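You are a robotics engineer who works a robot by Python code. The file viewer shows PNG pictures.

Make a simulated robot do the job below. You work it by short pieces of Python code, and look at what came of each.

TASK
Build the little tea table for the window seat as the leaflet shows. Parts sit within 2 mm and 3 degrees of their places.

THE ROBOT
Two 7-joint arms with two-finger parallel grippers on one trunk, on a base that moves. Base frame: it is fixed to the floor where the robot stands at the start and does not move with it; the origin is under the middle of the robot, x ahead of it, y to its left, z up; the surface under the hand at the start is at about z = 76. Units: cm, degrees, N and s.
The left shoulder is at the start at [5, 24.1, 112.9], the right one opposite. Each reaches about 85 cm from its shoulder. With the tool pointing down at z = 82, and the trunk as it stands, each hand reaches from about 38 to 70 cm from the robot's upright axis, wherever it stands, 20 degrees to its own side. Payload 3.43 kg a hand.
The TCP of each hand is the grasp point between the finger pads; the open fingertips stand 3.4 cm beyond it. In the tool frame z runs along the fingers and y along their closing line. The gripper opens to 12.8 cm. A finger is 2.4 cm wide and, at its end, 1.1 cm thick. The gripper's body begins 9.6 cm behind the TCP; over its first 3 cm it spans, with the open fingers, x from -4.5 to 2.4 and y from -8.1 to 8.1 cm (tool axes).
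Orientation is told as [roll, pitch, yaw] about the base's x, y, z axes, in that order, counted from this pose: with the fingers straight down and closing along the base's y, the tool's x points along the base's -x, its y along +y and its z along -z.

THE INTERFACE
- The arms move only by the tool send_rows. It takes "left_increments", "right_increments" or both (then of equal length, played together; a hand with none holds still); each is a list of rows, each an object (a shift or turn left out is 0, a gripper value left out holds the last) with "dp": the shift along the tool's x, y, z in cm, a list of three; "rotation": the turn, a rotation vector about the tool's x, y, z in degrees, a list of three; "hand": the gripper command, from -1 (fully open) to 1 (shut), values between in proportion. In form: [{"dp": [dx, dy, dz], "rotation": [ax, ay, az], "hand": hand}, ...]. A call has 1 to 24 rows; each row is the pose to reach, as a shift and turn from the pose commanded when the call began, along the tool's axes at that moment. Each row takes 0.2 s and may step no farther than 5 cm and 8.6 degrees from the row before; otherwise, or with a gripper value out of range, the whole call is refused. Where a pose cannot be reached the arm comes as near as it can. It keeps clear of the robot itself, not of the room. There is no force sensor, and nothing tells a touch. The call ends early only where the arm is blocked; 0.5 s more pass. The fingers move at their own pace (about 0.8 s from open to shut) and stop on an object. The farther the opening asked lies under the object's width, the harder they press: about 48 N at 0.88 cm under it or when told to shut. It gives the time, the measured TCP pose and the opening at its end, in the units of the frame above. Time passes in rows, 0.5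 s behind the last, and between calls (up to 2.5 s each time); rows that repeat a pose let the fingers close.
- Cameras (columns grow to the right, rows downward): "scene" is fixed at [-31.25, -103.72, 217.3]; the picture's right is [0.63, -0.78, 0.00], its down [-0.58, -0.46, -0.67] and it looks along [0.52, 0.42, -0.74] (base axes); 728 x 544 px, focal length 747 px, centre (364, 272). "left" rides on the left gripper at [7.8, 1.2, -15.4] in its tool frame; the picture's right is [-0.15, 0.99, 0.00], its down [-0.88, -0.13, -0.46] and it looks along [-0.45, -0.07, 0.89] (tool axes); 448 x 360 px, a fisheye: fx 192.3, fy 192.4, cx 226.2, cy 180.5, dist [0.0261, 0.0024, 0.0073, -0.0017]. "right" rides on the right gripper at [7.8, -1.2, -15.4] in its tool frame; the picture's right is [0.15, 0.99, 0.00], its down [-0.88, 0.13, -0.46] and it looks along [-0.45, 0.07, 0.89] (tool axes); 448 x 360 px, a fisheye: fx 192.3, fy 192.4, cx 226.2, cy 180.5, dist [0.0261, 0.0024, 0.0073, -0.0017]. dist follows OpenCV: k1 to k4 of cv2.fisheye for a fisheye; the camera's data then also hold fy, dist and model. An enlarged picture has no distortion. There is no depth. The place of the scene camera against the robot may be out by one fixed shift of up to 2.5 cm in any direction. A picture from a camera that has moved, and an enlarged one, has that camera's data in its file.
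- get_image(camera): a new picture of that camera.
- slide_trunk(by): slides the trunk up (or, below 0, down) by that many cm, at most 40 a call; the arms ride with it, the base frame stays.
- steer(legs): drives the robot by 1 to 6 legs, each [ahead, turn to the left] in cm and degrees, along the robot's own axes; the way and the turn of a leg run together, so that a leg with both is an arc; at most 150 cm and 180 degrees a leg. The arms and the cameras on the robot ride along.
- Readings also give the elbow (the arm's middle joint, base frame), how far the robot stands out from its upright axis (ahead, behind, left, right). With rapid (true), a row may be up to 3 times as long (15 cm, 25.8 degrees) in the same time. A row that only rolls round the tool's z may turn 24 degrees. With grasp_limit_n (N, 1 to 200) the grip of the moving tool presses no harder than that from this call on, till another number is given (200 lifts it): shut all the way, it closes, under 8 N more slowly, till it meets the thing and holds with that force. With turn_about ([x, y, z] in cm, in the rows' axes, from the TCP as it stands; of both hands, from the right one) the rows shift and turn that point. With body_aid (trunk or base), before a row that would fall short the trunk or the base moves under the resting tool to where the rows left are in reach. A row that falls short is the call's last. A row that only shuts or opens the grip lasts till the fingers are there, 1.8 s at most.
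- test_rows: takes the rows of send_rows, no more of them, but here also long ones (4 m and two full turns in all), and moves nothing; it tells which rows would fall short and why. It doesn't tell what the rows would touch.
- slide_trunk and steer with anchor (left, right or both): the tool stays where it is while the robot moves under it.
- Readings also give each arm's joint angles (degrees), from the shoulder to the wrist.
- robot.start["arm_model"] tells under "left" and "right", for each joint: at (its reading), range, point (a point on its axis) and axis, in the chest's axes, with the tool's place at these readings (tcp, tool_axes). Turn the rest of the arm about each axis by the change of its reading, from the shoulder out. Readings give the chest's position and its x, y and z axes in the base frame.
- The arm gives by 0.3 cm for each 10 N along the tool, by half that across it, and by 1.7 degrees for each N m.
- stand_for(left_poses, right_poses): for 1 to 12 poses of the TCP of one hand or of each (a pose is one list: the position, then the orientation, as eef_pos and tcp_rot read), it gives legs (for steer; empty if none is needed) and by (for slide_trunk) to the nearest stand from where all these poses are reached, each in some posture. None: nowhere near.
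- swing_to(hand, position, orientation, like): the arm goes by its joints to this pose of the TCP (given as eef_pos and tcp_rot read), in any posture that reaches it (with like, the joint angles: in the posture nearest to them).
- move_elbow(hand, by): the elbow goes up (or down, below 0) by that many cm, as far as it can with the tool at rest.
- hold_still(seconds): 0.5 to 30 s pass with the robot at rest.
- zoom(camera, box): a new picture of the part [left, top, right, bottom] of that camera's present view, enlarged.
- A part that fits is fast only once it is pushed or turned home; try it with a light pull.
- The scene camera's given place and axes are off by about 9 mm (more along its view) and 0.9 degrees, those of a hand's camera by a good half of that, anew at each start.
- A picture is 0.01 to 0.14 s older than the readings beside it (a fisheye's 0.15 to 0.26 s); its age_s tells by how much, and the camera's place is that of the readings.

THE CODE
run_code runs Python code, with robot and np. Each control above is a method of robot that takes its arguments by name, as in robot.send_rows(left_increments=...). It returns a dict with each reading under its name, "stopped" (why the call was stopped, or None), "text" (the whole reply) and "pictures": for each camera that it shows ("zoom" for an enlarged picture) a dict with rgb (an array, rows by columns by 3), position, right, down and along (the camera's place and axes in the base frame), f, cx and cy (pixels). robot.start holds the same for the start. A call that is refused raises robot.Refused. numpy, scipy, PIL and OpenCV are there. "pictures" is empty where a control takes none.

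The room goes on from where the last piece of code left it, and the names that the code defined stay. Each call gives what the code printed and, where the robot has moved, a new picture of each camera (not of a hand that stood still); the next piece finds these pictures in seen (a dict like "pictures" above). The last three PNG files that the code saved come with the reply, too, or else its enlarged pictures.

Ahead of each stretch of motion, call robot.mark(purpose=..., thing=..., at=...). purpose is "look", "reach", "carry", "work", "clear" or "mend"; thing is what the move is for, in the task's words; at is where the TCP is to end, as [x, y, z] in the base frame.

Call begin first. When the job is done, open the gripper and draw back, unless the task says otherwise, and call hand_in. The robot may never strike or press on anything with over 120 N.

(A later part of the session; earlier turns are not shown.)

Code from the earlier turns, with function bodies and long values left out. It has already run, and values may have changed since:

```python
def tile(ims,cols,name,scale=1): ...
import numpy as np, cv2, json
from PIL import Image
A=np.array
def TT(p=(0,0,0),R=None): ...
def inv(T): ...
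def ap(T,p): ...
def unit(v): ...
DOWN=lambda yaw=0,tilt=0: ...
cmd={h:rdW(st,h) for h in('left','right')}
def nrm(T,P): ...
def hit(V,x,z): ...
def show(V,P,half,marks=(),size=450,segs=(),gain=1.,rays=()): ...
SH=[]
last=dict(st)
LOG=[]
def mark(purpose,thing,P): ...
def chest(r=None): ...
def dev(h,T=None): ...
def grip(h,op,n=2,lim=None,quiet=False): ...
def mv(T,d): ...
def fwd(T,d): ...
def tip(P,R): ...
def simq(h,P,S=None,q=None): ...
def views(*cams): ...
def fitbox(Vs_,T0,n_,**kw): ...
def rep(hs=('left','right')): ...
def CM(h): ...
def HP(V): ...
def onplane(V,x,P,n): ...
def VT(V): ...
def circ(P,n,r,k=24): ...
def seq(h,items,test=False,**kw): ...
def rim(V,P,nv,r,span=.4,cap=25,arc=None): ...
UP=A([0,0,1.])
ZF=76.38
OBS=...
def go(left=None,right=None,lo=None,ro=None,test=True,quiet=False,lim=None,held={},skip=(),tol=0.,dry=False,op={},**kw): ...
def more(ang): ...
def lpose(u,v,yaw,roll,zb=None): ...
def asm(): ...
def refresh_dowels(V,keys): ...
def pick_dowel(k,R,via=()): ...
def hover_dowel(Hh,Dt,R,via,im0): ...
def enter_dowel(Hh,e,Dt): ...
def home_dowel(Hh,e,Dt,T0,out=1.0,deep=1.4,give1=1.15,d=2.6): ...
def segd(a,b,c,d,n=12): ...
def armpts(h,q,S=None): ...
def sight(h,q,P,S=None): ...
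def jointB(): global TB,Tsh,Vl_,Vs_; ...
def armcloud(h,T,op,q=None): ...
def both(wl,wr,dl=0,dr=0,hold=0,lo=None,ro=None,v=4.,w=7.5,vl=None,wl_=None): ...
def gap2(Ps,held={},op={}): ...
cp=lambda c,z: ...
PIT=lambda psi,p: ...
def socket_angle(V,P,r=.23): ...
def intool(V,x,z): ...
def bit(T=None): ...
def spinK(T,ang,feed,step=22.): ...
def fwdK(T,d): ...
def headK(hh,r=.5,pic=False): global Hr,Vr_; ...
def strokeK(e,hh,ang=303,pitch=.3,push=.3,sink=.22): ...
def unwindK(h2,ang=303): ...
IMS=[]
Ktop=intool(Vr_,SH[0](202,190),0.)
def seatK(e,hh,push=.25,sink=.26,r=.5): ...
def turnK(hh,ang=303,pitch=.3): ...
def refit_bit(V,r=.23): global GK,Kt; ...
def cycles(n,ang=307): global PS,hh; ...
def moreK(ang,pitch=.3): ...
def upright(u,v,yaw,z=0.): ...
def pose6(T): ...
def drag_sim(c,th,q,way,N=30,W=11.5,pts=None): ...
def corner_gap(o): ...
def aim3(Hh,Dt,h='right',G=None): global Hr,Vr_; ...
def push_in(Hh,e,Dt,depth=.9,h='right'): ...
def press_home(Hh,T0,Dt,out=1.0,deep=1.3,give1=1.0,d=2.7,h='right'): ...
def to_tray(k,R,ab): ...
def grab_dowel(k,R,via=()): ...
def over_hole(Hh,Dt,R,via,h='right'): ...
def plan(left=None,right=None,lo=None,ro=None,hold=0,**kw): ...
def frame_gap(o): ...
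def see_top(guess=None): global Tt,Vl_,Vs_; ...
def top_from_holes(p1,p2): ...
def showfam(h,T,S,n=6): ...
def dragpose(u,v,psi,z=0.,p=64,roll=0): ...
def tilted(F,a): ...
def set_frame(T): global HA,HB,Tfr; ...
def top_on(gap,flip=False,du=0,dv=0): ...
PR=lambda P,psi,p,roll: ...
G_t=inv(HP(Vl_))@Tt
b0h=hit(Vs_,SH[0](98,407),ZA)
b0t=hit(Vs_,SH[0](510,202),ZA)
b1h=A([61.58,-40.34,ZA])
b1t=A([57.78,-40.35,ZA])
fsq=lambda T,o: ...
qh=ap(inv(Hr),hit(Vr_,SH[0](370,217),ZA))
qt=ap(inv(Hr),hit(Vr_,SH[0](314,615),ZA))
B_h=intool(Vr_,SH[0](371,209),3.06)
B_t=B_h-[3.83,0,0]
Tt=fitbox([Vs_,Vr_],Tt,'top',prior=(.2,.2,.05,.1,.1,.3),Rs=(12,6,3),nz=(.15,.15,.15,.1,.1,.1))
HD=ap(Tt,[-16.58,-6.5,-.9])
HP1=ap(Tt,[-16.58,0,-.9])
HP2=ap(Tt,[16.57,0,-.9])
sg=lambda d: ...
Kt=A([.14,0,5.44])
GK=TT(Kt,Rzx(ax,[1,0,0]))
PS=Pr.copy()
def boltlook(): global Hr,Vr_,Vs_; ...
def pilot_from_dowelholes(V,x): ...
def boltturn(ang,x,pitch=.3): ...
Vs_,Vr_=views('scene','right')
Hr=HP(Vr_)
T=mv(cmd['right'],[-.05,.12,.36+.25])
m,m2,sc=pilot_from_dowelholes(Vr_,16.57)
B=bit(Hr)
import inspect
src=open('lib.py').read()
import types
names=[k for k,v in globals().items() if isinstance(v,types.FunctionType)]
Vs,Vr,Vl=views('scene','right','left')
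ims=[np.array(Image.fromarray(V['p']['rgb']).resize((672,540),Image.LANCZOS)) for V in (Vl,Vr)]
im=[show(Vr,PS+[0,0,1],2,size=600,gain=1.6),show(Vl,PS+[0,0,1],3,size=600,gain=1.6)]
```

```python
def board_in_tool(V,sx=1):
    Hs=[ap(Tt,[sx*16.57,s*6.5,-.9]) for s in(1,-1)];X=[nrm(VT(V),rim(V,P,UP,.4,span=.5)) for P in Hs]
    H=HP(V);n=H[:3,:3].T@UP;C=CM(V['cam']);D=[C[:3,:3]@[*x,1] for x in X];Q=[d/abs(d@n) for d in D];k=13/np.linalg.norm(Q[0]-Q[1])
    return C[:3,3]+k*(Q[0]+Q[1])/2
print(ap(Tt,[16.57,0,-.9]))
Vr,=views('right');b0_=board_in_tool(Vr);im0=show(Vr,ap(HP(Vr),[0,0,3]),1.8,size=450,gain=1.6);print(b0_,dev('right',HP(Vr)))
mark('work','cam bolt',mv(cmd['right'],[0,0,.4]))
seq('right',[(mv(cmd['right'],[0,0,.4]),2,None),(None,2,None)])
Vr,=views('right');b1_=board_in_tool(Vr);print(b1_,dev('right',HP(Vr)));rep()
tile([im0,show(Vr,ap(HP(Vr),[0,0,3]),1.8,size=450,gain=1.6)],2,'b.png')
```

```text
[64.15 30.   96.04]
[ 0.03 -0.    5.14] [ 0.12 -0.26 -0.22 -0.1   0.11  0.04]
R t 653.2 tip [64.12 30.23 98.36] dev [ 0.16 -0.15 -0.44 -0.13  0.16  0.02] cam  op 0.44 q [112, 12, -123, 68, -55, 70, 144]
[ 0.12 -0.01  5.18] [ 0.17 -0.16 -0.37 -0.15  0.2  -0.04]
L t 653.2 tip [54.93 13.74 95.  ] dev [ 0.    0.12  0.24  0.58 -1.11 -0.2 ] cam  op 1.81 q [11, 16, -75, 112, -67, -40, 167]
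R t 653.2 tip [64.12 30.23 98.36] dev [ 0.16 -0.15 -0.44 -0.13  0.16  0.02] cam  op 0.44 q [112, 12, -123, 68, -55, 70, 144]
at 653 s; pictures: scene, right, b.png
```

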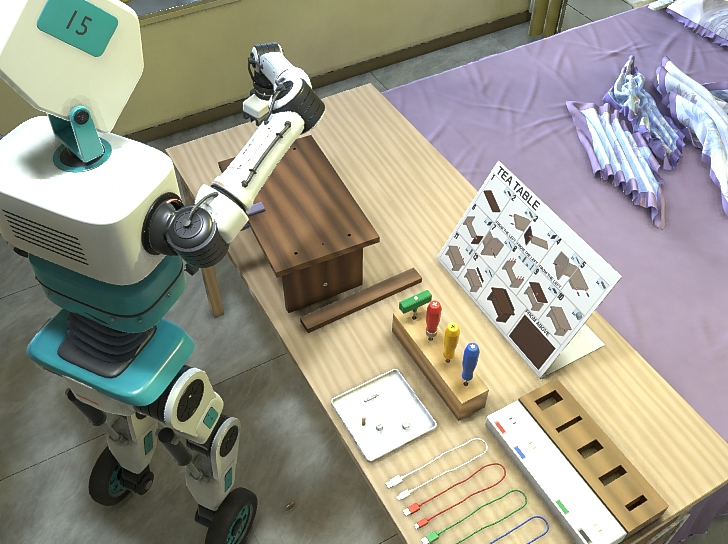

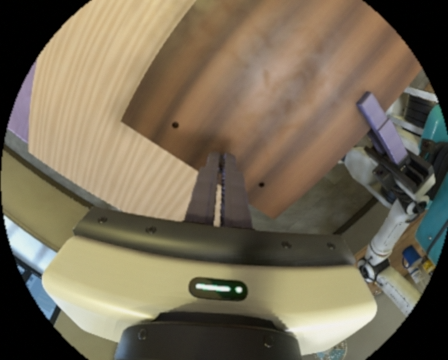

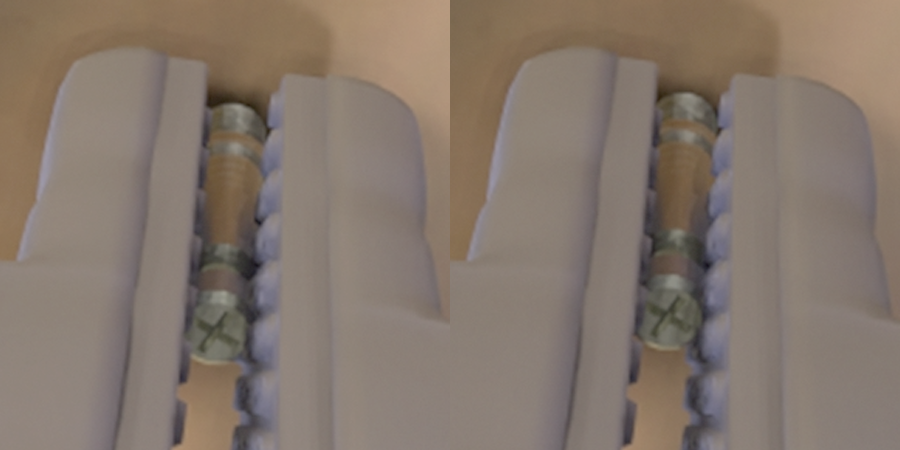

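```python
for l,c in LOG[-30:]:
    T=c['right'];print(l['time_s'],ap(T,[0,0,3.4]),'z',T[:3,2],'x',T[:3,0],'op',l['right_opening'],np.round(l['right_joint angles']).astype(int).tolist(),'cz',round(l['chest position'][2],1))
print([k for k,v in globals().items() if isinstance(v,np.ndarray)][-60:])
```

```text
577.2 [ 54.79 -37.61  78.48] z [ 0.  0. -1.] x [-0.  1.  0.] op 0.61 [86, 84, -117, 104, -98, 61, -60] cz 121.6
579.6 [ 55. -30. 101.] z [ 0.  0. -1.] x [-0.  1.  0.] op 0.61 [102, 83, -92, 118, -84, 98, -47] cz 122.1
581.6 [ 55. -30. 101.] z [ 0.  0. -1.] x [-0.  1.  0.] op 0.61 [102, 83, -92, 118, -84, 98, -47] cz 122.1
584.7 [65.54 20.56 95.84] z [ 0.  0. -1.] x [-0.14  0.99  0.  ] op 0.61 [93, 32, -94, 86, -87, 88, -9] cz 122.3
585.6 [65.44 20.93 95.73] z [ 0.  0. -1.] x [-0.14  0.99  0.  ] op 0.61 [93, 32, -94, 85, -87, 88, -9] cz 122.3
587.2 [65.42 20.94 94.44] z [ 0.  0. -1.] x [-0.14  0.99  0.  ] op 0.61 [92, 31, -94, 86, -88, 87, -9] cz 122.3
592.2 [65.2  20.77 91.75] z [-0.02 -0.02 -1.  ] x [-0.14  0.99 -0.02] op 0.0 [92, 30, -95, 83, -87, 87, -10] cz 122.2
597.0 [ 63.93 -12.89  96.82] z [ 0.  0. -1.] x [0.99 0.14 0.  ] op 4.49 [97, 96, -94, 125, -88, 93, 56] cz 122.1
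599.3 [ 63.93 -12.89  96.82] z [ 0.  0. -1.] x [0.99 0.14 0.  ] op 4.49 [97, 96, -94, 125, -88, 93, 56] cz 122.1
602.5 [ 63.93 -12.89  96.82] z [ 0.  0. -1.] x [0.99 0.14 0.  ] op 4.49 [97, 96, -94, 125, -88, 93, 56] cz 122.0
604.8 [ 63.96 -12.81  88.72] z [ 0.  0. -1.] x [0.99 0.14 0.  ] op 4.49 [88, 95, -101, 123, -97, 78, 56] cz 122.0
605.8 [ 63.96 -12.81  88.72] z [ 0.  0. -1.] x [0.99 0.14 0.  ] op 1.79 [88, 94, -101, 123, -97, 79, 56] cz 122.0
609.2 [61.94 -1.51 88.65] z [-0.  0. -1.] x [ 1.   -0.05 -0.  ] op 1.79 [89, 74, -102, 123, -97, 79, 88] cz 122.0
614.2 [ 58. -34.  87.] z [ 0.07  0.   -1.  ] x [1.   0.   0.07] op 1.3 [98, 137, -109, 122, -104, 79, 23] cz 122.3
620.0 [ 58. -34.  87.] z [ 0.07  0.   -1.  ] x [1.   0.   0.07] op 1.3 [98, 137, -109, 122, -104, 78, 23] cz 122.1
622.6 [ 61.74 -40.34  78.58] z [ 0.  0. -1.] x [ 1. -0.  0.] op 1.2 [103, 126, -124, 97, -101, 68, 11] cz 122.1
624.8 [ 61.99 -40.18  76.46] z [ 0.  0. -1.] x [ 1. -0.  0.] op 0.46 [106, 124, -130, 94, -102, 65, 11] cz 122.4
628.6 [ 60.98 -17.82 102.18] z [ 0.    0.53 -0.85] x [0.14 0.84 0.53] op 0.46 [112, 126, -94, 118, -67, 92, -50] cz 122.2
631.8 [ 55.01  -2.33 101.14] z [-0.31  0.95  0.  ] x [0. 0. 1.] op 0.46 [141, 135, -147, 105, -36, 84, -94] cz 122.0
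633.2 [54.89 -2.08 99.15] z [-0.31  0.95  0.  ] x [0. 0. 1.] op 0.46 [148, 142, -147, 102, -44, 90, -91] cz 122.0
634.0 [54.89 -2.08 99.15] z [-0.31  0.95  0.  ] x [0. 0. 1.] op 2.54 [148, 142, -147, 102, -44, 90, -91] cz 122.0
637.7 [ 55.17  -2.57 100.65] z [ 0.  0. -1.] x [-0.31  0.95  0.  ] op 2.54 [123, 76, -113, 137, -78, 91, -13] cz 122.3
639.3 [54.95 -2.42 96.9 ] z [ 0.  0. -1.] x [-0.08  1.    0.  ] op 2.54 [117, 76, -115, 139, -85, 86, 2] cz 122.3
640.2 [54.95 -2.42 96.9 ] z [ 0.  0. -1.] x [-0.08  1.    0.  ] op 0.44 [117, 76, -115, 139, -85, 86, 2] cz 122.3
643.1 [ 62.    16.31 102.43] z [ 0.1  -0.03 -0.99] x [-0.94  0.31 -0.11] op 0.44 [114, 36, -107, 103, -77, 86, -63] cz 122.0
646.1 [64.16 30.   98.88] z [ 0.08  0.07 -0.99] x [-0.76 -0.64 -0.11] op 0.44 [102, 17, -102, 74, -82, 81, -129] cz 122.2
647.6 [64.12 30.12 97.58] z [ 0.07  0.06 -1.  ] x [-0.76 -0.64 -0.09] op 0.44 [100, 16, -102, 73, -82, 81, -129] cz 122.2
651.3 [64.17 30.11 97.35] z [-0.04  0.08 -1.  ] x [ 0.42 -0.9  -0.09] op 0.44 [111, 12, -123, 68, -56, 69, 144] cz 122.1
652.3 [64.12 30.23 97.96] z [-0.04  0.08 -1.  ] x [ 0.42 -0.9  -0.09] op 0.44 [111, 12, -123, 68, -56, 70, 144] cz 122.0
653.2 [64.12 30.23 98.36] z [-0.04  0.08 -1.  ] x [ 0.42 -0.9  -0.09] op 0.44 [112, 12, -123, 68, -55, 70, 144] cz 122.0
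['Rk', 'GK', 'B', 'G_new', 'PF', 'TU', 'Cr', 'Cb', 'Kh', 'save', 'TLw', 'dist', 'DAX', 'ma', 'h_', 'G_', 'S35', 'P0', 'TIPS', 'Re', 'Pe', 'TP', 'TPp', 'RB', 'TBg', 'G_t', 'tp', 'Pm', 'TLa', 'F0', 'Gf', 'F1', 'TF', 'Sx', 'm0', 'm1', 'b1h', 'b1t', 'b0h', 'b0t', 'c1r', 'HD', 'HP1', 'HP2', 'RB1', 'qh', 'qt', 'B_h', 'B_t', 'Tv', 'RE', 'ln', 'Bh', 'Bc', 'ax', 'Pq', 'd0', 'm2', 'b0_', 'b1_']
at 653 s; pictures: none, as the robot has not moved
```

```python
Vs,=views('scene')
print(b0h,b0t,b1h,b1t,B_h,B_t,qh,qt,ZF)
S=chest()
for yaw in(0,):
  for tl in(0,-10,10):
    T=tip((56.7,-32.87,76.46),DOWN(yaw,tl));print('yaw',yaw,tl);showfam('right',T,S,8)
for psi in(80,95,110,125):
  for p in(0,20):
    T=tip(HP1+[0,0,2.5],PIT(psi,p));print(psi,p);showfam('right',T,S,4)
print(PIT(90,30))
im=show(Vs,(b0h+b0t)/2,3,size=600,marks=[b0h,b0t])
tile([im],1,'b.png')
```

```text
[ 55.35 -32.81  76.72] [ 59.19 -32.8   76.72] [ 61.58 -40.34  76.72] [ 57.78 -40.35  76.72] [-0.29  0.    3.06] [-4.12  0.    3.06] [ 0.13 -0.18  5.18] [-3.7  -0.18  5.18] 76.38
yaw 0 0
    [[-32, 20, 55, 114, 38, -105, -1, -9, -36, -25, 10], [-54, 35, 48, 114, 56, -86, 16, -14, -43, -16, 12], [95, 29, 130, 114, -75, -50, -111, 32, -40, 1, 17], [151, 61, 124, 114, 138, -1, 2, 13, -52, 11, 19]]
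    [[39, 1, 99, 114, 140, 104, 102, 24, -27, -24, 11], [62, 8, 114, 114, 123, 85, 85, 32, -30, -15, 30], [95, 29, 130, 114, 105, 50, 69, 32, -40, 1, 17], [133, 53, 130, 114, 88, 12, 60, 19, -50, 11, 17]]
yaw 0 -10
    [[41, 4, 95, 106, -52, -104, -74, 25, -28, -23, 11], [64, 10, 112, 106, -71, -83, -86, 32, -31, -14, 32], [96, 28, 130, 106, -96, -47, -90, 32, -40, 1, 17]]
    [[41, 4, 95, 106, 128, 104, 106, 25, -28, -23, 11], [64, 10, 112, 106, 109, 83, 94, 32, -31, -14, 32], [85, 21, 125, 106, 93, 59, 89, 33, -37, -3, 22], [117, 44, 136, 106, 54, 24, 104, 25, -47, 8, 11]]
yaw 0 10
    [[-16, 1, 70, 120, 22, -106, -25, -3, -27, -30, 9], [-39, 13, 57, 120, 40, -92, -2, -13, -33, -24, 23], [70, 14, 124, 120, -48, -81, -111, 32, -33, -11, 23], [116, 47, 132, 120, -59, -37, -146, 24, -48, 8, 15]]
    [[35, -2, 103, 120, 156, 105, 101, 22, -25, -26, 8], [70, 14, 124, 120, 132, 81, 69, 32, -33, -11, 23], [103, 38, 133, 120, 121, 48, 44, 28, -45, 4, 14], [153, 62, 117, 120, 143, 17, -6, 12, -52, 11, 17]]
80 0
    [[-12, 3, 60, 111, 105, -100, 107, 0, -27, -30, 15], [-31, 18, 46, 111, 122, -77, 97, -9, -35, -26, 33], [-49, 36, 36, 111, 146, -59, 79, -12, -43, -17, 17]]
    [[-12, 3, 60, 111, -75, 100, -73, 0, -27, -30, 15], [-31, 18, 46, 111, -58, 77, -83, -9, -35, -26, 33], [-49, 36, 36, 111, -34, 59, -101, -12, -43, -17, 17]]
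80 20
    [[-13, 11, 58, 123, 94, -101, 123, -1, -32, -30, 14], [-47, 35, 49, 123, 116, -63, 112, -12, -43, -18, 19], [132, 38, 131, 123, -101, -86, -4, 23, -45, 15, 16]]
    [[-13, 11, 58, 123, -86, 101, -57, -1, -32, -30, 14], [-24, 18, 54, 123, -80, 88, -59, -6, -35, -27, 21], [-35, 27, 50, 123, -72, 75, -62, -9, -39, -23, 21], [-47, 35, 49, 123, -64, 63, -68, -12, -43, -18, 19], [-59, 44, 49, 123, -52, 51, -76, -13, -47, -12, 7]]
95 0
    [[-12, 19, 49, 98, 115, -102, 103, 0, -35, -28, 13], [-21, 27, 42, 98, 124, -92, 98, -3, -39, -26, 23], [-29, 35, 36, 98, 134, -83, 91, -6, -43, -22, 30], [-37, 44, 32, 98, 145, -76, 82, -7, -47, -18, 19], [-46, 54, 28, 98, 158, -70, 71, -6, -50, -13, 6]]
    [[-12, 19, 49, 98, -65, 102, -77, 0, -35, -28, 13], [-29, 35, 36, 98, -46, 83, -89, -6, -43, -22, 32], [-46, 54, 28, 98, -22, 70, -109, -6, -50, -13, 20]]
95 20
    [[-15, 27, 49, 111, 106, -100, 115, -1, -40, -26, 15], [-37, 44, 43, 111, 123, -77, 105, -7, -47, -18, 29], [119, 29, 132, 111, -105, -100, -1, 29, -41, 11, 15], [154, 55, 135, 111, -133, -67, 17, 14, -50, 14, 12]]
    [[-15, 27, 49, 111, -74, 100, -65, -1, -40, -26, 15], [-26, 36, 45, 111, -66, 88, -69, -4, -43, -23, 27], [-37, 44, 43, 111, -57, 77, -75, -7, -47, -18, 29], [-49, 53, 44, 111, -47, 67, -83, -7, -50, -12, 17], [154, 55, 135, 111, 47, 67, -163, 14, -50, 14, 9]]
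110 0
    [[-8, 34, 34, 85, 124, -106, 97, 3, -42, -25, 9], [-15, 42, 27, 85, 134, -98, 90, 1, -46, -22, 17], [-21, 51, 20, 85, 144, -92, 82, 0, -49, -18, 20], [-26, 61, 13, 85, 155, -87, 73, 0, -51, -14, 9]]
    [[-8, 34, 34, 85, -56, 106, -83, 3, -42, -25, 9], [-21, 51, 20, 85, -36, 92, -98, 0, -49, -18, 23], [-30, 71, 6, 85, -13, 83, -116, 2, -53, -10, 32], [68, 88, -114, 85, 12, 83, -137, 7, -55, -2, 32]]
110 20
    [[-13, 43, 36, 98, 117, -100, 105, 2, -46, -22, 15], [-22, 52, 32, 98, 126, -91, 99, 0, -49, -18, 24], [-33, 61, 31, 98, 136, -82, 91, -1, -52, -13, 28], [-48, 71, 35, 98, 147, -75, 82, -1, -54, -7, 17], [116, 28, 136, 98, -115, -103, 3, 30, -40, 10, 11]]
    [[-13, 43, 36, 98, -63, 100, -75, 2, -46, -22, 15], [-22, 52, 32, 98, -54, 91, -81, 0, -49, -18, 24], [-33, 61, 31, 98, -44, 82, -89, -1, -52, -13, 33], [-48, 71, 35, 98, -33, 75, -98, -1, -54, -7, 18]]
125 0
    [[1, 54, 3, 70, 142, -107, 81, 7, -49, -18, 8], [2, 63, -11, 70, 153, -103, 74, 7, -52, -14, 11]]
    [[1, 54, 3, 70, -38, 107, -99, 7, -49, -18, 8], [2, 63, -11, 70, -27, 103, -106, 7, -52, -14, 12], [9, 71, -30, 70, -17, 99, -115, 9, -53, -11, 16], [31, 77, -63, 70, -6, 97, -123, 10, -54, -7, 18], [69, 77, -113, 70, 5, 97, -132, 13, -54, -4, 18]]
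125 20
    [[-3, 56, 15, 86, 126, -104, 93, 6, -50, -17, 11], [-7, 66, 8, 86, 136, -96, 86, 5, -53, -13, 19], [-9, 76, -2, 86, 146, -90, 78, 6, -54, -8, 18], [8, 86, -30, 86, 158, -85, 69, 7, -55, -3, 6], [112, 27, 141, 86, -123, -107, 5, 31, -39, 9, 6]]
    [[-3, 56, 15, 86, -54, 104, -87, 6, -50, -17, 11], [-7, 66, 8, 86, -44, 96, -94, 5, -53, -13, 19], [-9, 76, -2, 86, -34, 90, -102, 6, -54, -8, 25], [8, 86, -30, 86, -22, 85, -111, 7, -55, -3, 30]]
[[ 0.    1.    0.  ]
 [ 0.5  -0.    0.87]
 [ 0.87  0.   -0.5 ]]
at 653 s; pictures: b.png
```

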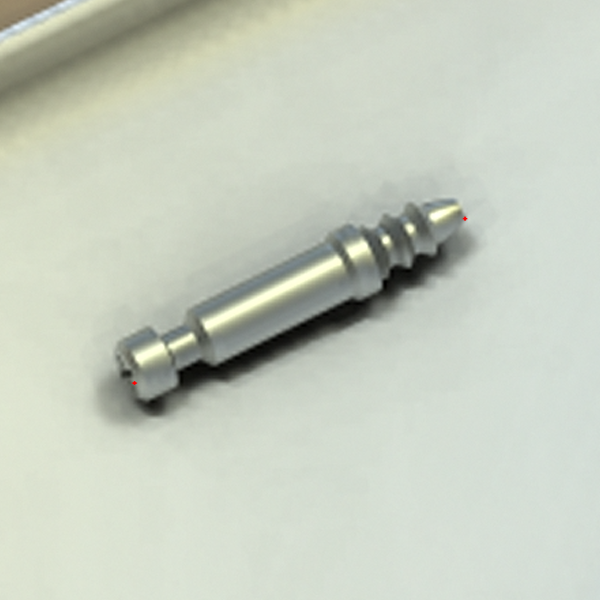

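```python
Pb0=(b0h+b0t)/2;ax0=unit(b0t-b0h);yb=np.degrees(np.arctan2(ax0[1],ax0[0]));print(yb)
# grip: the head 0.9 from the finger's middle line, so the shaft lies across the pad
Pg=b0h+ax0*1.0
Tg0=tip([Pg[0],Pg[1],ZF+.07],DOWN(yb))
Tup=mv(cmd['right'],[0,0,4.5])
W=[(Tup,2.),tip((61,12,106),DOWN(-185)),tip((59,-14,104),DOWN(-110)),tip((57,-29,92),DOWN(-45)),mv(Tg0,[0,0,5]),(mv(Tg0,[0,0,2]),1.5)]
Ps=go(right=W,dry=True,ro=1.3,hold=2)
print(np.round(simq('right',Ps['right'])[::4,:7]).astype(int))
```

```text
0.18937118484521404
41 rows ['every row is in reach']
[[ 113   11 -124   67  -53   70  144]
 [ 122   16 -127   76  -50   72  131]
 [ 129   31 -125   96  -57   75  108]
 [ 126   52 -114  114  -68   87   83]
 [ 113   75  -94  126  -75  101   49]
 [  60  101  -43  132  -74   99    2]
 [  67  119  -66  135  -80   85  -45]
 [  65  129  -82  131  -86   71  -90]
 [  61  127  -95  126  -92   56 -124]
 [  58  120 -107  119  -98   44 -146]
 [  59  118 -109  117 -100   42 -144]]
at 653 s; pictures: scene
```

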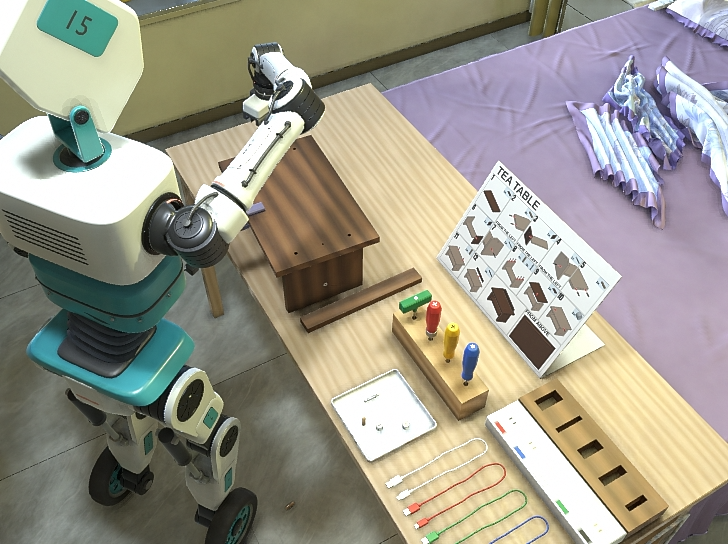

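```python
mark('clear','cam bolt',mv(cmd['right'],[0,0,4]))
seq('right',[(mv(cmd['right'],[0,0,-.6]),2,None),(None,1,1.4)],quiet=True)
print(last['right_opening']);assert last['right_opening']>1.2
W[0]=(mv(cmd['right'],[0,0,5]),2.)
mark('reach','cam bolt',Tg0)
go(right=W,hold=3)
Vs,Vr=views('scene','right');H=HP(Vr)
print(ap(inv(H),b0h),ap(inv(H),b0t))
tile([show(Vr,Pb0,2.5,size=600,marks=[b0h,b0t]),show(Vs,PS+[0,0,1.7],2.5,size=600,marks=[HP2,HP2+[0,0,3.6]],gain=1.3)],2,'b.png')
```

```text
1.35
R t 663.7 tip [ 56.35 -32.81  78.45] dev [ 0.06 -0.16 -0.21  0.1   0.4   0.01] cam  op 1.35 q [96, 129, -127, 116, -109, 64, -152]
[0.97 0.16 4.94] [-2.88  0.16  4.92]
at 664 s; pictures: scene, right, b.png
```

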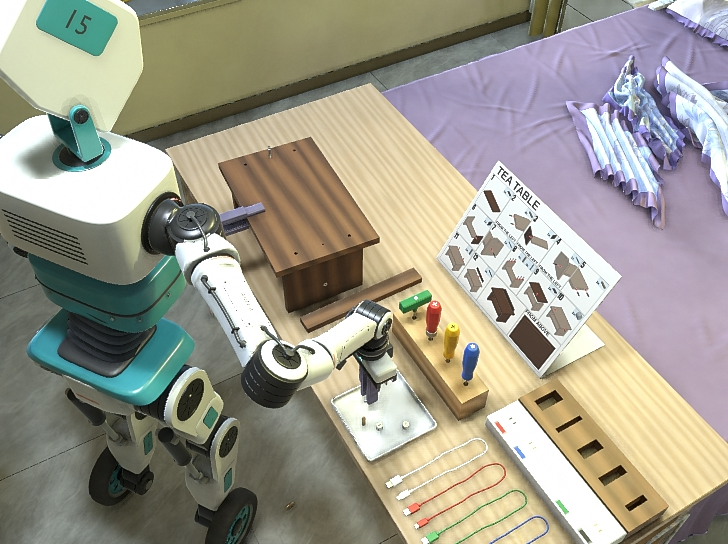

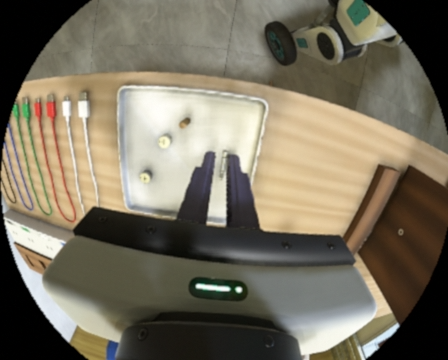

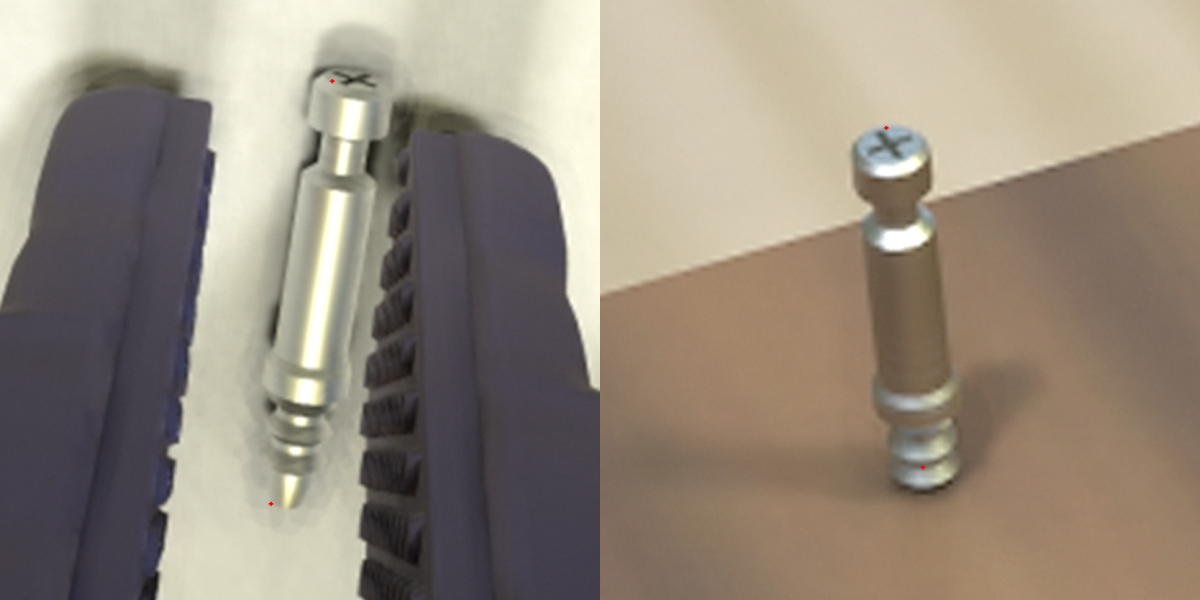

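```python
ph=hit(Vr,SH[0](354,80),ZF+.34);pt=hit(Vr,SH[0](289,509),ZF+.34);qh=ap(inv(H),ph);qt=ap(inv(H),pt);print(qh,qt,np.linalg.norm(ph-pt))
# first bolt as it stands
xb=SH[1](325,470);xt=SH[1](289,146);Pb=hit(Vs,xb,96.04);print('foot',Pb);d=VT(Vs)[:3,:3]@[*xt,1];Qt=onplane(Vs,xt,Pb,unit([d[0],d[1],0]));print('head',Qt-Pb)
dy=(qh[1]+qt[1])/2
Tg=cmd['right']@TT((0,dy,qh[2]+.34-.07-3.4))
print(ap(Tg,[0,0,3.4]))
seq('right',[(fwd(Tg,-.7),2,None),(Tg,3,None),(None,1,0)],quiet=True);grip('right',0,1)
Vr,=views('right');H=HP(Vr)
tile([show(Vr,ap(H,[-.8,0,3.06]),2.5,size=600,marks=[ap(H,[qh[0],0,3.13]),ap(H,[qt[0],0,3.13])],gain=1.3)],1,'b.png')
```

```text
[1.   0.33 4.94] [-2.91  0.33  4.92] 3.904893889032767
foot [64.16 29.95 96.04]
head [-0.01  0.    3.44]
[ 56.34 -32.48  76.64]
R t 666.0 tip [ 56.34 -32.48  76.64] dev [-0.08 -0.04 -0.09  0.1   0.4   0.11] cam  op 0.44 q [98, 127, -131, 115, -111, 62, -150]
at 666 s; pictures: scene, right, b.png
```

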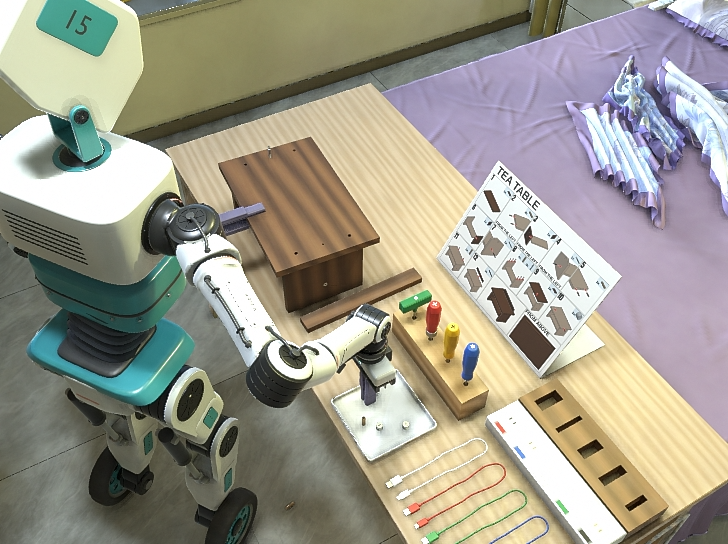

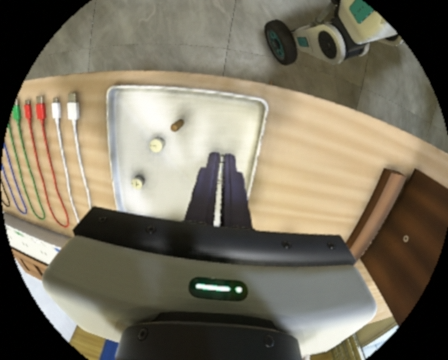

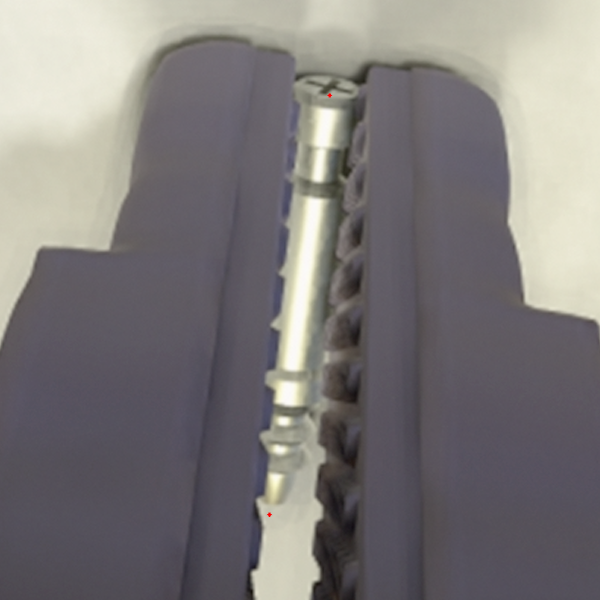

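```python
zb=ap(inv(H),[56.3,-32.5,ZF+.34])[2];B_h=intool(Vr,SH[0](327,88),zb);B_t=intool(Vr,SH[0](275,503),zb);print(B_h,B_t,np.linalg.norm(B_h-B_t))
B_t[1]=0
def boltpose(psi,h,P=None):
    R=PIT(psi,0);return TT((HP1 if P is None else P)+[0,0,h]-R@B_t,R)
for psi in(115,):
    Th=boltpose(psi,.7)
    W=[(mv(cmd['right'],[0,0,3]),2.5),tip((58,-31,88),DOWN(-20)),tip((62,-26,98),PIT(122,80)),tip((63,-15,104),PIT(psi,42)),mv(Th,[.3,-.8,2.5]),(Th,1.2)]
    Ps=go(right=W+[boltpose(psi,-.4),boltpose(psi-40,-.4)],dry=True,held={'right':[B_t]})
    Q=simq('right',Ps['right']);print(np.round(Q[::3,:7]).astype(int));print([round(sight('right',q,HP1),1) for q in Q[-14:]])
print(PIT(180,90),DOWN(0))
```

```text
[ 1.01 -0.02  3.24] [-2.85  0.04  3.24] 3.8660375910403233
near right {'finger/top': (1.28, 22, 29), 'wrist/drivers': (-1.0, 21, 29), 'held/B': (1.49, 24, 29), 'held/top': (-0.37, 28, 29)}
30 rows ['every row is in reach']
[[  95  126 -129  116 -110   61 -149]
 [  94  130 -113  122 -103   75 -137]
 [  97  125 -100  121  -92   89 -115]
 [  96  119  -90  114  -80   96  -93]
 [  89  113  -85  103  -58   94  -92]
 [  88  108  -93   94  -38   90  -96]
 [  83  100 -108   88  -13   85 -114]
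 [  34   88  -74   83    6   87 -129]
 [ -33   93  -19   89   19   79 -143]
 [  -8  102  -61  109   48   71 -171]]
[np.float64(2.7), np.float64(1.7), np.float64(0.9), np.float64(-0.2), np.float64(-1.3), np.float64(-1.2), np.float64(-1.1), np.float64(-0.6), np.float64(-2.0), np.float64(-3.8), np.float64(-4.4), np.float64(-3.9), np.float64(-1.5), np.float64(-1.6)]
[[-1.  0. -0.]
 [ 0.  1.  0.]
 [ 0.  0. -1.]] [[-1.  0.  0.]
 [ 0.  1.  0.]
 [ 0.  0. -1.]]
at 666 s; pictures: scene
```

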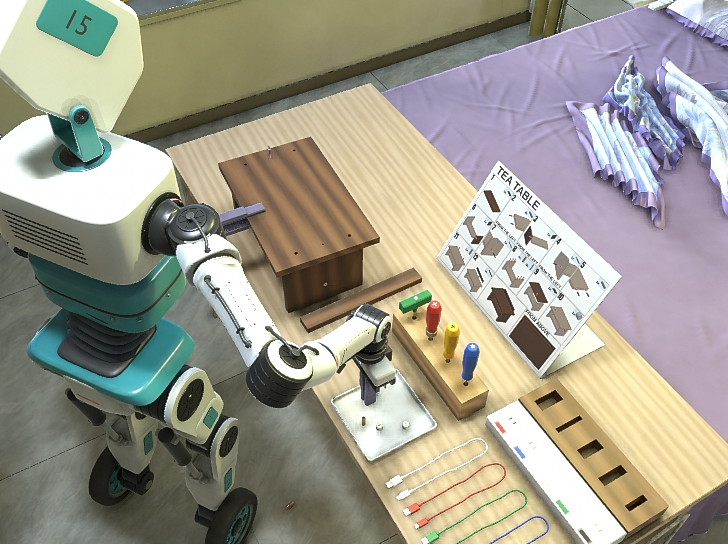

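```python
for psi in(98,90,80):
    Th=boltpose(psi,.7)
    W=[(mv(cmd['right'],[0,0,3]),2.5),tip((58,-31,88),DOWN(-20)),tip((62,-26,98),PIT(115,80)),tip((63,-15,104),PIT(psi+3,42)),mv(Th,[.1,-.8,2.5]),(Th,1.2)]
    Ps=go(right=W+[boltpose(psi,-.4),boltpose(psi-25,-.4)],dry=True,held={'right':[B_t]})
    Q=simq('right',Ps['right']);print(np.round(Q[-10::3,:7]).astype(int));print([round(float(sight('right',q,HP1)),1) for q in Q[-10:]])
```

```text
near right {'finger/top': (1.28, 23, 28), 'held/top': (-0.37, 27, 28)}
29 rows ['every row is in reach']
[[  98  115 -117  102  -19   71 -104]
 [  94  103 -134   98    9   70 -133]
 [  72  101 -126  104   26   64 -152]
 [  81  109 -138  116   37   53 -165]]
[1.1, 1.1, 0.8, 0.4, -0.1, -0.8, -1.1, -1.4, -1.6, -1.6]
near right {'finger/top': (1.29, 28, 29), 'held/top': (-0.37, 28, 29)}
30 rows ['every row is in reach']
[[  96  121 -117  109  -17   63 -105]
 [  88  108 -131  105   14   63 -138]
 [  72  104 -129  111   34   59 -161]
 [  61  105 -128  122 -123  -57   -5]]
[1.1, 0.9, 0.5, 0.0, -0.4, -1.1, -1.4, -1.7, -1.9, -1.9]
near right {'finger/top': (1.29, 27, 29), 'held/top': (-0.37, 26, 29)}
30 rows ['right hand would fall short: row 23, 24 (row 23: joint 2, 3 at its end (1 is at the shoulder); short by 0.5 cm and 7.0 degrees; another posture of the arm reaches the last pose; with body_aid the robot looks for a place from which the rows are in reach)']
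[[ 104  132 -118  117  -29   56  -92]
 [ 120  135 -141  114  -20   54 -110]
 [ 122  146 -146  118  -26   45 -111]
 [  51  101 -125  128 -107  -64  -24]]
[0.9, 0.4, 0.0, -0.5, -0.9, -1.5, -1.7, -1.9, -1.7, -1.6]
at 666 s; pictures: scene
```

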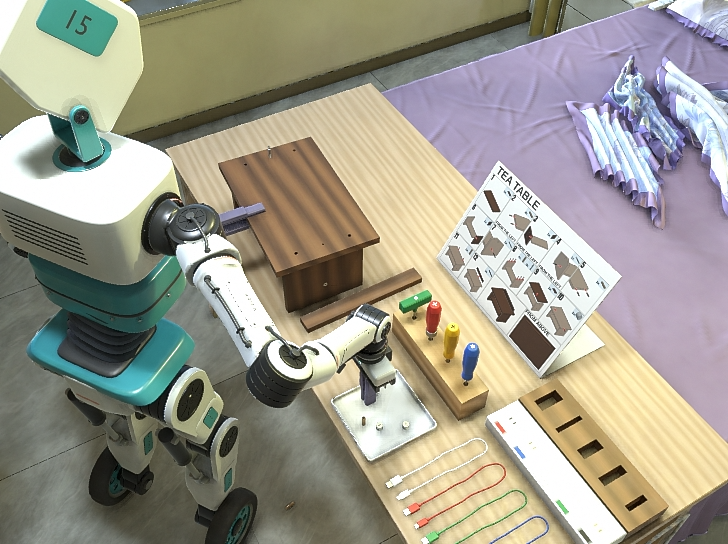

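```python
psi=100;Th=boltpose(psi,.8)
W=[(mv(cmd['right'],[0,0,3]),2.5),tip((58,-31,88),DOWN(-20)),tip((62,-26,98),PIT(115,80)),tip((63,-15,104),PIT(psi+3,42)),mv(Th,[.1,-.8,2.5]),(Th,1.2)]
mark('carry','cam bolt',boltpose(psi,-.4))
go(right=W,held={'right':[B_t]},hold=3)
Vs,Vr,Vl=views('scene','right','left');H=HP(Vr)
Tt=fitbox([Vs,Vr],Tt,'top',Rs=(6,3),prior=(.5,.5,.2,.5,.5,1))
HP1=ap(Tt,[-16.57,0,-.9]);print(HP1,ap(H,B_t),ap(H,B_t)-HP1)
tile([show(Vr,HP1+[0,0,.8],1.5,size=600,marks=[ap(H,B_t)],segs=circ(HP1,UP,.22),gain=1.6),show(Vs,HP1+[0,0,1.2],2.2,size=600,marks=[ap(H,B_t)],segs=circ(HP1,UP,.22),gain=1.4)],2,'b.png')
```

```text
near right {'wrist/drivers': (1.4, 23, 27), 'held/top': (0.83, 23, 27)}
R t 672.5 tip [61.62 -2.9  99.72] dev [ 0.05 -0.03 -0.17 -0.12  0.28 -0.  ] cam  op 0.44 q [107, 101, -148, 95, 7, 72, -132]
fit [('scene', 49), ('right', 41)] in 89 med 0.28 pos [62.86 13.48 95.09] d [-0.04  0.01 -0.06  0.03  0.06 -0.04] sd [0.01 0.03 0.03 0.02 0.05 0.03] [-0.    0.07 -0.14  0.02  0.03 -0.08]
[61.6  -3.04 95.99] [61.64 -3.07 96.63] [ 0.04 -0.03  0.63]
at 673 s; pictures: scene, right, b.png
```

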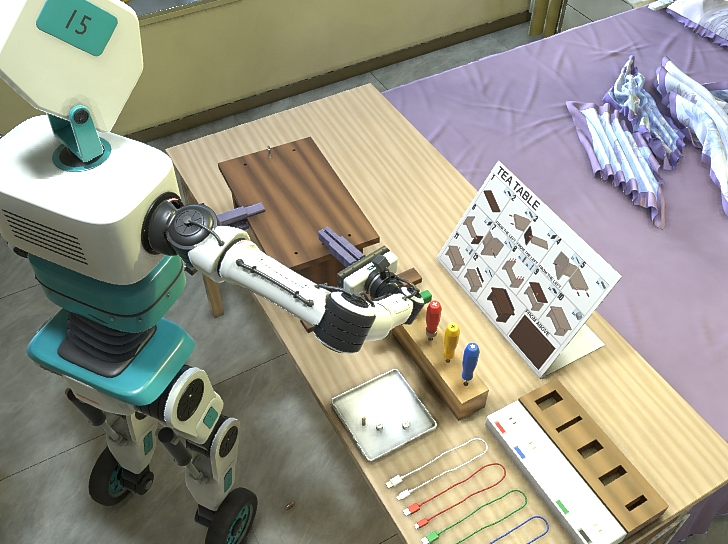

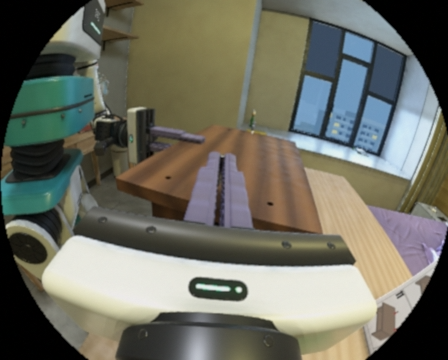

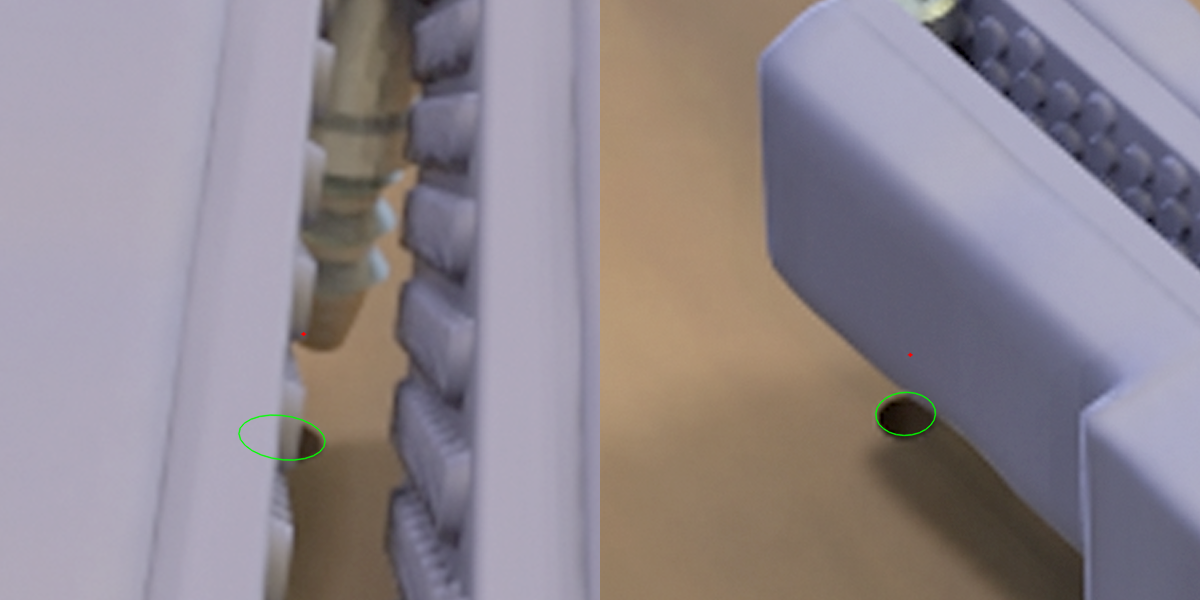

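```python
xt_=SH[0](319,340);xs_=SH[1](302,418)
print('point',intool(Vr,xt_,3.24),'hole by scene',hit(Vs,xs_,HP1[2]))
SH.clear();Ph=ap(H,B_h)
tile([show(Vr,Ph,1.2,size=500,marks=[Ph],segs=circ(Ph,UP,.31),gain=1.4),show(Vs,Ph,1.2,size=500,marks=[Ph],segs=circ(Ph,UP,.31),gain=1.2)],2,'b.png')
```

```text
point [-2.8   0.01  3.24] hole by scene [61.55 -3.07 95.99]
at 673 s; pictures: b.png
```

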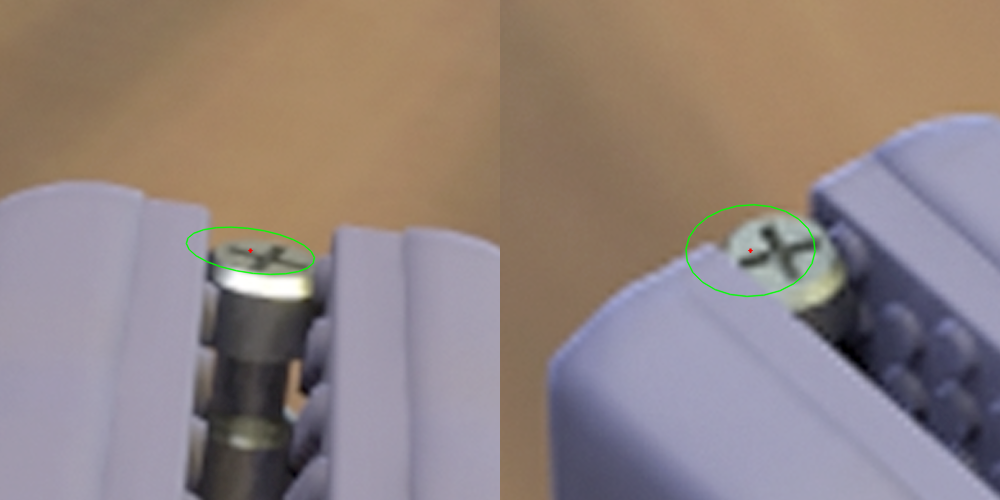

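```python
H=HP(Vr)
def tri2(obs):
    M=np.zeros((3,3));b=np.zeros(3)
    for V,x in obs:
        T=VT(V);d=unit(T[:3,:3]@[*x,1]);Pm=np.eye(3)-np.outer(d,d);M+=Pm;b+=Pm@T[:3,3]
    P=np.linalg.solve(M,b);tri2.e=[np.linalg.norm(np.cross(P-VT(V)[:3,3],unit(VT(V)[:3,:3]@[*x,1]))) for V,x in obs];return P
Ph=tri2([(Vr,SH[0](265,259)),(Vs,SH[1](278,251))]);print(Ph,tri2.e,'in tool',ap(inv(H),Ph))
xh_=nrm(VT(Vr),HP1)+(SH[0](0,0)*0)
Pt=ap(H,intool(Vr,xt_,3.24));print('tip',Pt,'hole (fit)',HP1,'hole (scene)',hit(Vs,xs_,HP1[2]),'e',HP1-Pt)
print('hole from dowel holes',ap(H,[0,0,0]))
Hs=[rim(Vr,ap(Tt,[-16.57,s*6.5,-.9]),UP,.4) for s in(1,-1)];print(Hs,np.mean(Hs,0),np.linalg.norm(Hs[0]-Hs[1]))
Hs=[rim(Vs,ap(Tt,[-16.57,s*6.5,-.9]),UP,.4) for s in(1,-1)];print(Hs,np.mean(Hs,0),np.linalg.norm(Hs[0]-Hs[1]))
```

```text
[ 61.74  -3.15 100.5 ] [np.float64(0.010132908899112907), np.float64(0.010132908899120214)] in tool [ 1.02 -0.01  3.28]
tip [61.74 -3.2  96.68] hole (fit) [61.6  -3.04 95.99] hole (scene) [61.55 -3.07 95.99] e [-0.15  0.16 -0.69]
hole from dowel holes [62.32 -6.38 99.48]
[array([68.06, -3.55, 96.  ]), array([55.13, -2.57, 95.99])] [61.59 -3.06 95.99] 12.9645469904241
[array([68.07, -3.56, 96.  ]), array([55.12, -2.56, 95.99])] [61.59 -3.06 95.99] 12.992879762899397
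at 673 s; pictures: none, as the robot has not moved
```

```python
B_t=intool(Vr,xt_,3.27);e=A([61.59,-3.06,95.99])-ap(H,B_t);print(e)
seq('right',[(mv(cmd['right'],[e[0],e[1],e[2]+.15]),3,None),(None,2,None)])
def bolt2look():
    global Vs,Vr,H,Tt,HP1
    Vs,Vr=views('scene','right');Tt=fitbox([Vs,Vr],Tt,'top',Rs=(4,3),prior=(.3,.3,.2,.5,.5,1),verbose=False);H=HP(Vr)
    Hs=[rim(Vr,ap(Tt,[-16.57,s*6.5,-.9]),UP,.4) for s in(1,-1)];HP1=np.mean(Hs,0);print('hole',HP1,'tip from hole',ap(H,B_t)-HP1,'dev',dev('right',H))
    tile([show(Vr,HP1+[0,0,.6],1.2,size=500,marks=[ap(H,B_t)],segs=circ(HP1,UP,.22),gain=1.6),show(Vs,ap(H,B_h),1.2,size=500,segs=circ(A([HP1[0],HP1[1],ap(H,B_h)[2]]),UP,.25),gain=1.2)],2,'b.png')
bolt2look()
```

```text
[-0.15  0.11 -0.67]
R t 673.8 tip [61.47 -2.79 99.19] dev [ 0.01 -0.08 -0.02 -0.07  0.19 -0.  ] cam  op 0.44 q [99, 99, -143, 95, 11, 72, -136]
hole [61.59 -3.09 96.03] tip from hole [-0.04 -0.05  0.25] dev [ 0.06 -0.21 -0.09 -0.08  0.3   0.1 ]
at 674 s; pictures: scene, right, b.png
```

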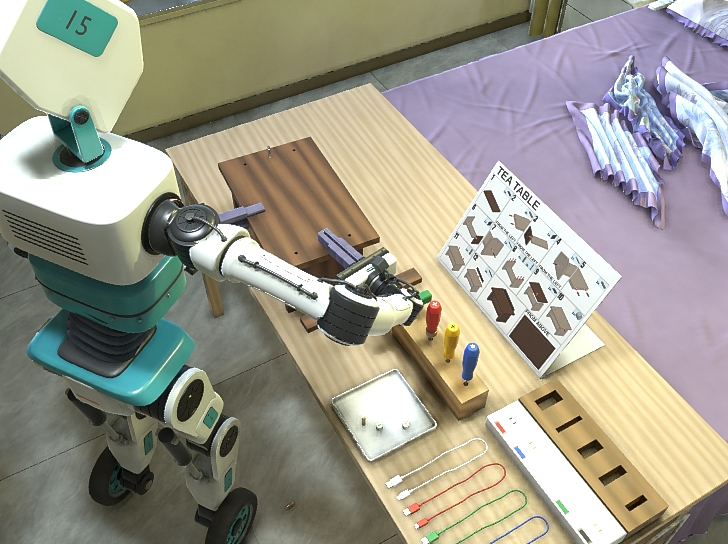

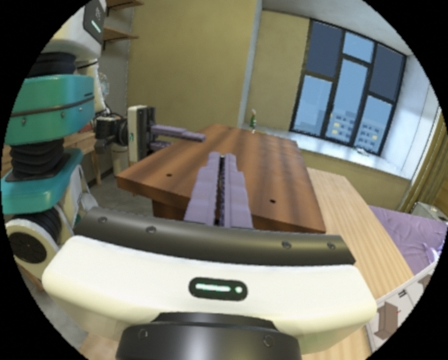

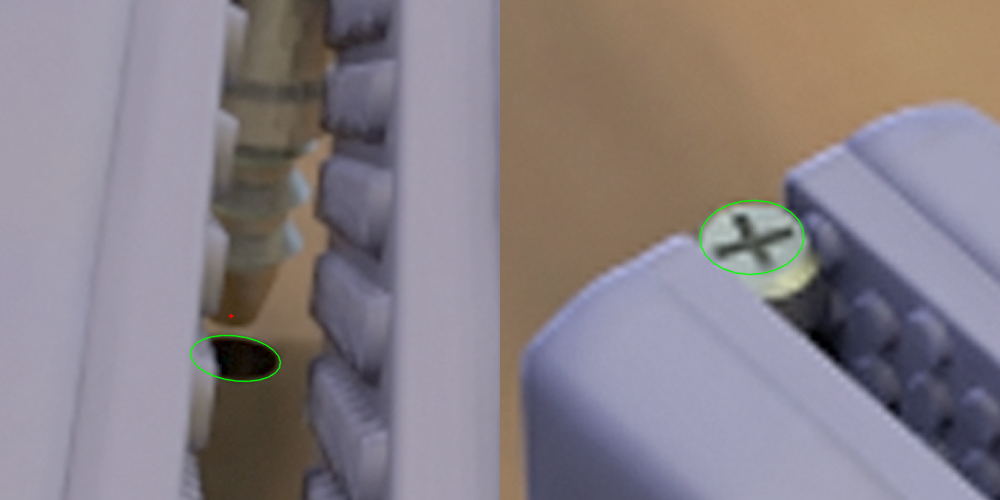

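```python
T0=mv(cmd['right'],[.03,.03,-.25]);mark('work','cam bolt',mv(T0,[0,0,-.45]))
seq('right',[(mv(T0,[0,0,-.2]),2,None),(mv(T0,[0,0,-.68]),3,None),(None,1,None)])
bolt2look()
```

```text
R t 675.1 tip [61.5  -2.76 98.26] dev [ 0.08 -0.13  0.43  1.19  0.18  0.  ] cam  op 0.44 q [96, 95, -144, 93, 16, 74, -141]
hole [61.67 -3.02 95.96] tip from hole [ 0.03 -0.1  -0.05] dev [ 0.19 -0.27  0.41  0.99  0.21  0.05]
at 675 s; pictures: scene, right, b.png
```

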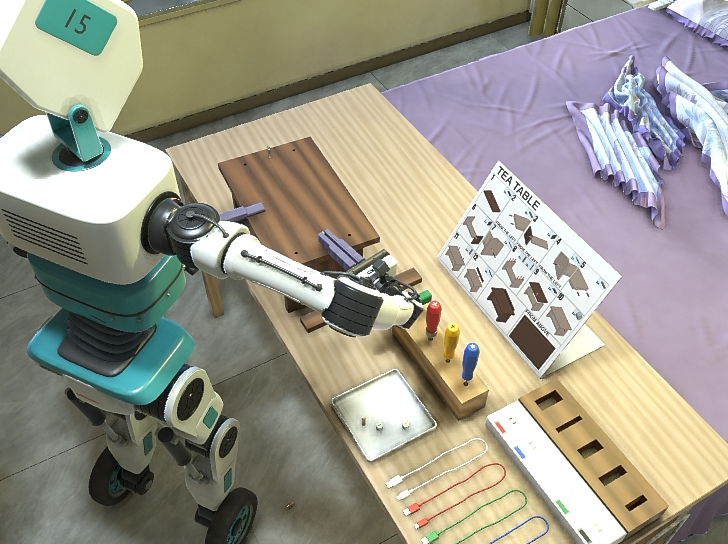

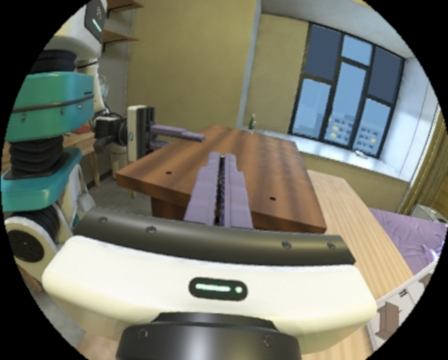

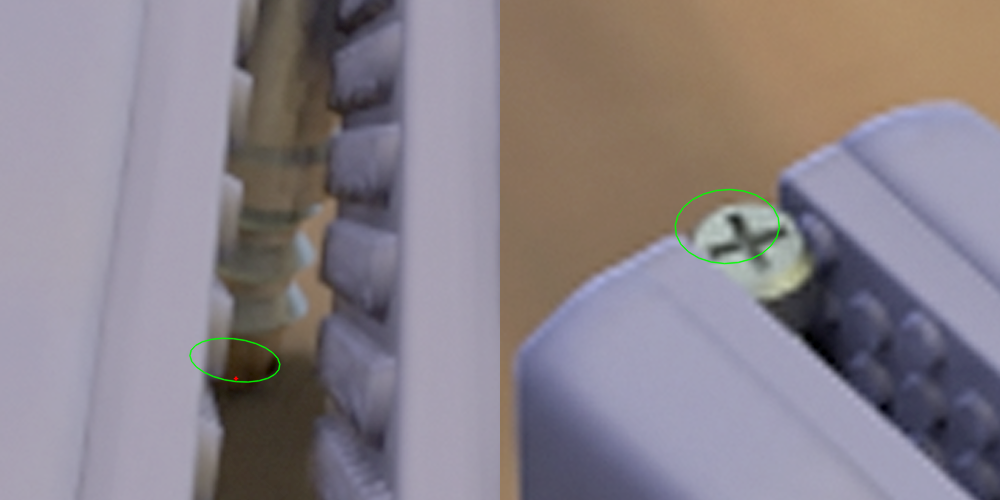

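```python
T1=mv(cmd['right'],[-.04,.13,.4])
seq('right',[(mv(cmd['right'],[0,0,.4]),1,None),(T1,2,None),(mv(T1,[0,0,-.35]),3,None),(None,1,None)])
bolt2look()
```

```text
R t 676.6 tip [61.46 -2.63 98.31] dev [-0.02 -0.14  0.14  0.44  0.23  0.1 ] cam  op 0.44 q [94, 95, -142, 93, 16, 74, -141]
hole [61.64 -3.04 96.  ] tip from hole [-0.01  0.06 -0.32] dev [ 0.16 -0.23  0.17  0.26  0.27  0.15]
at 677 s; pictures: scene, right, b.png
```

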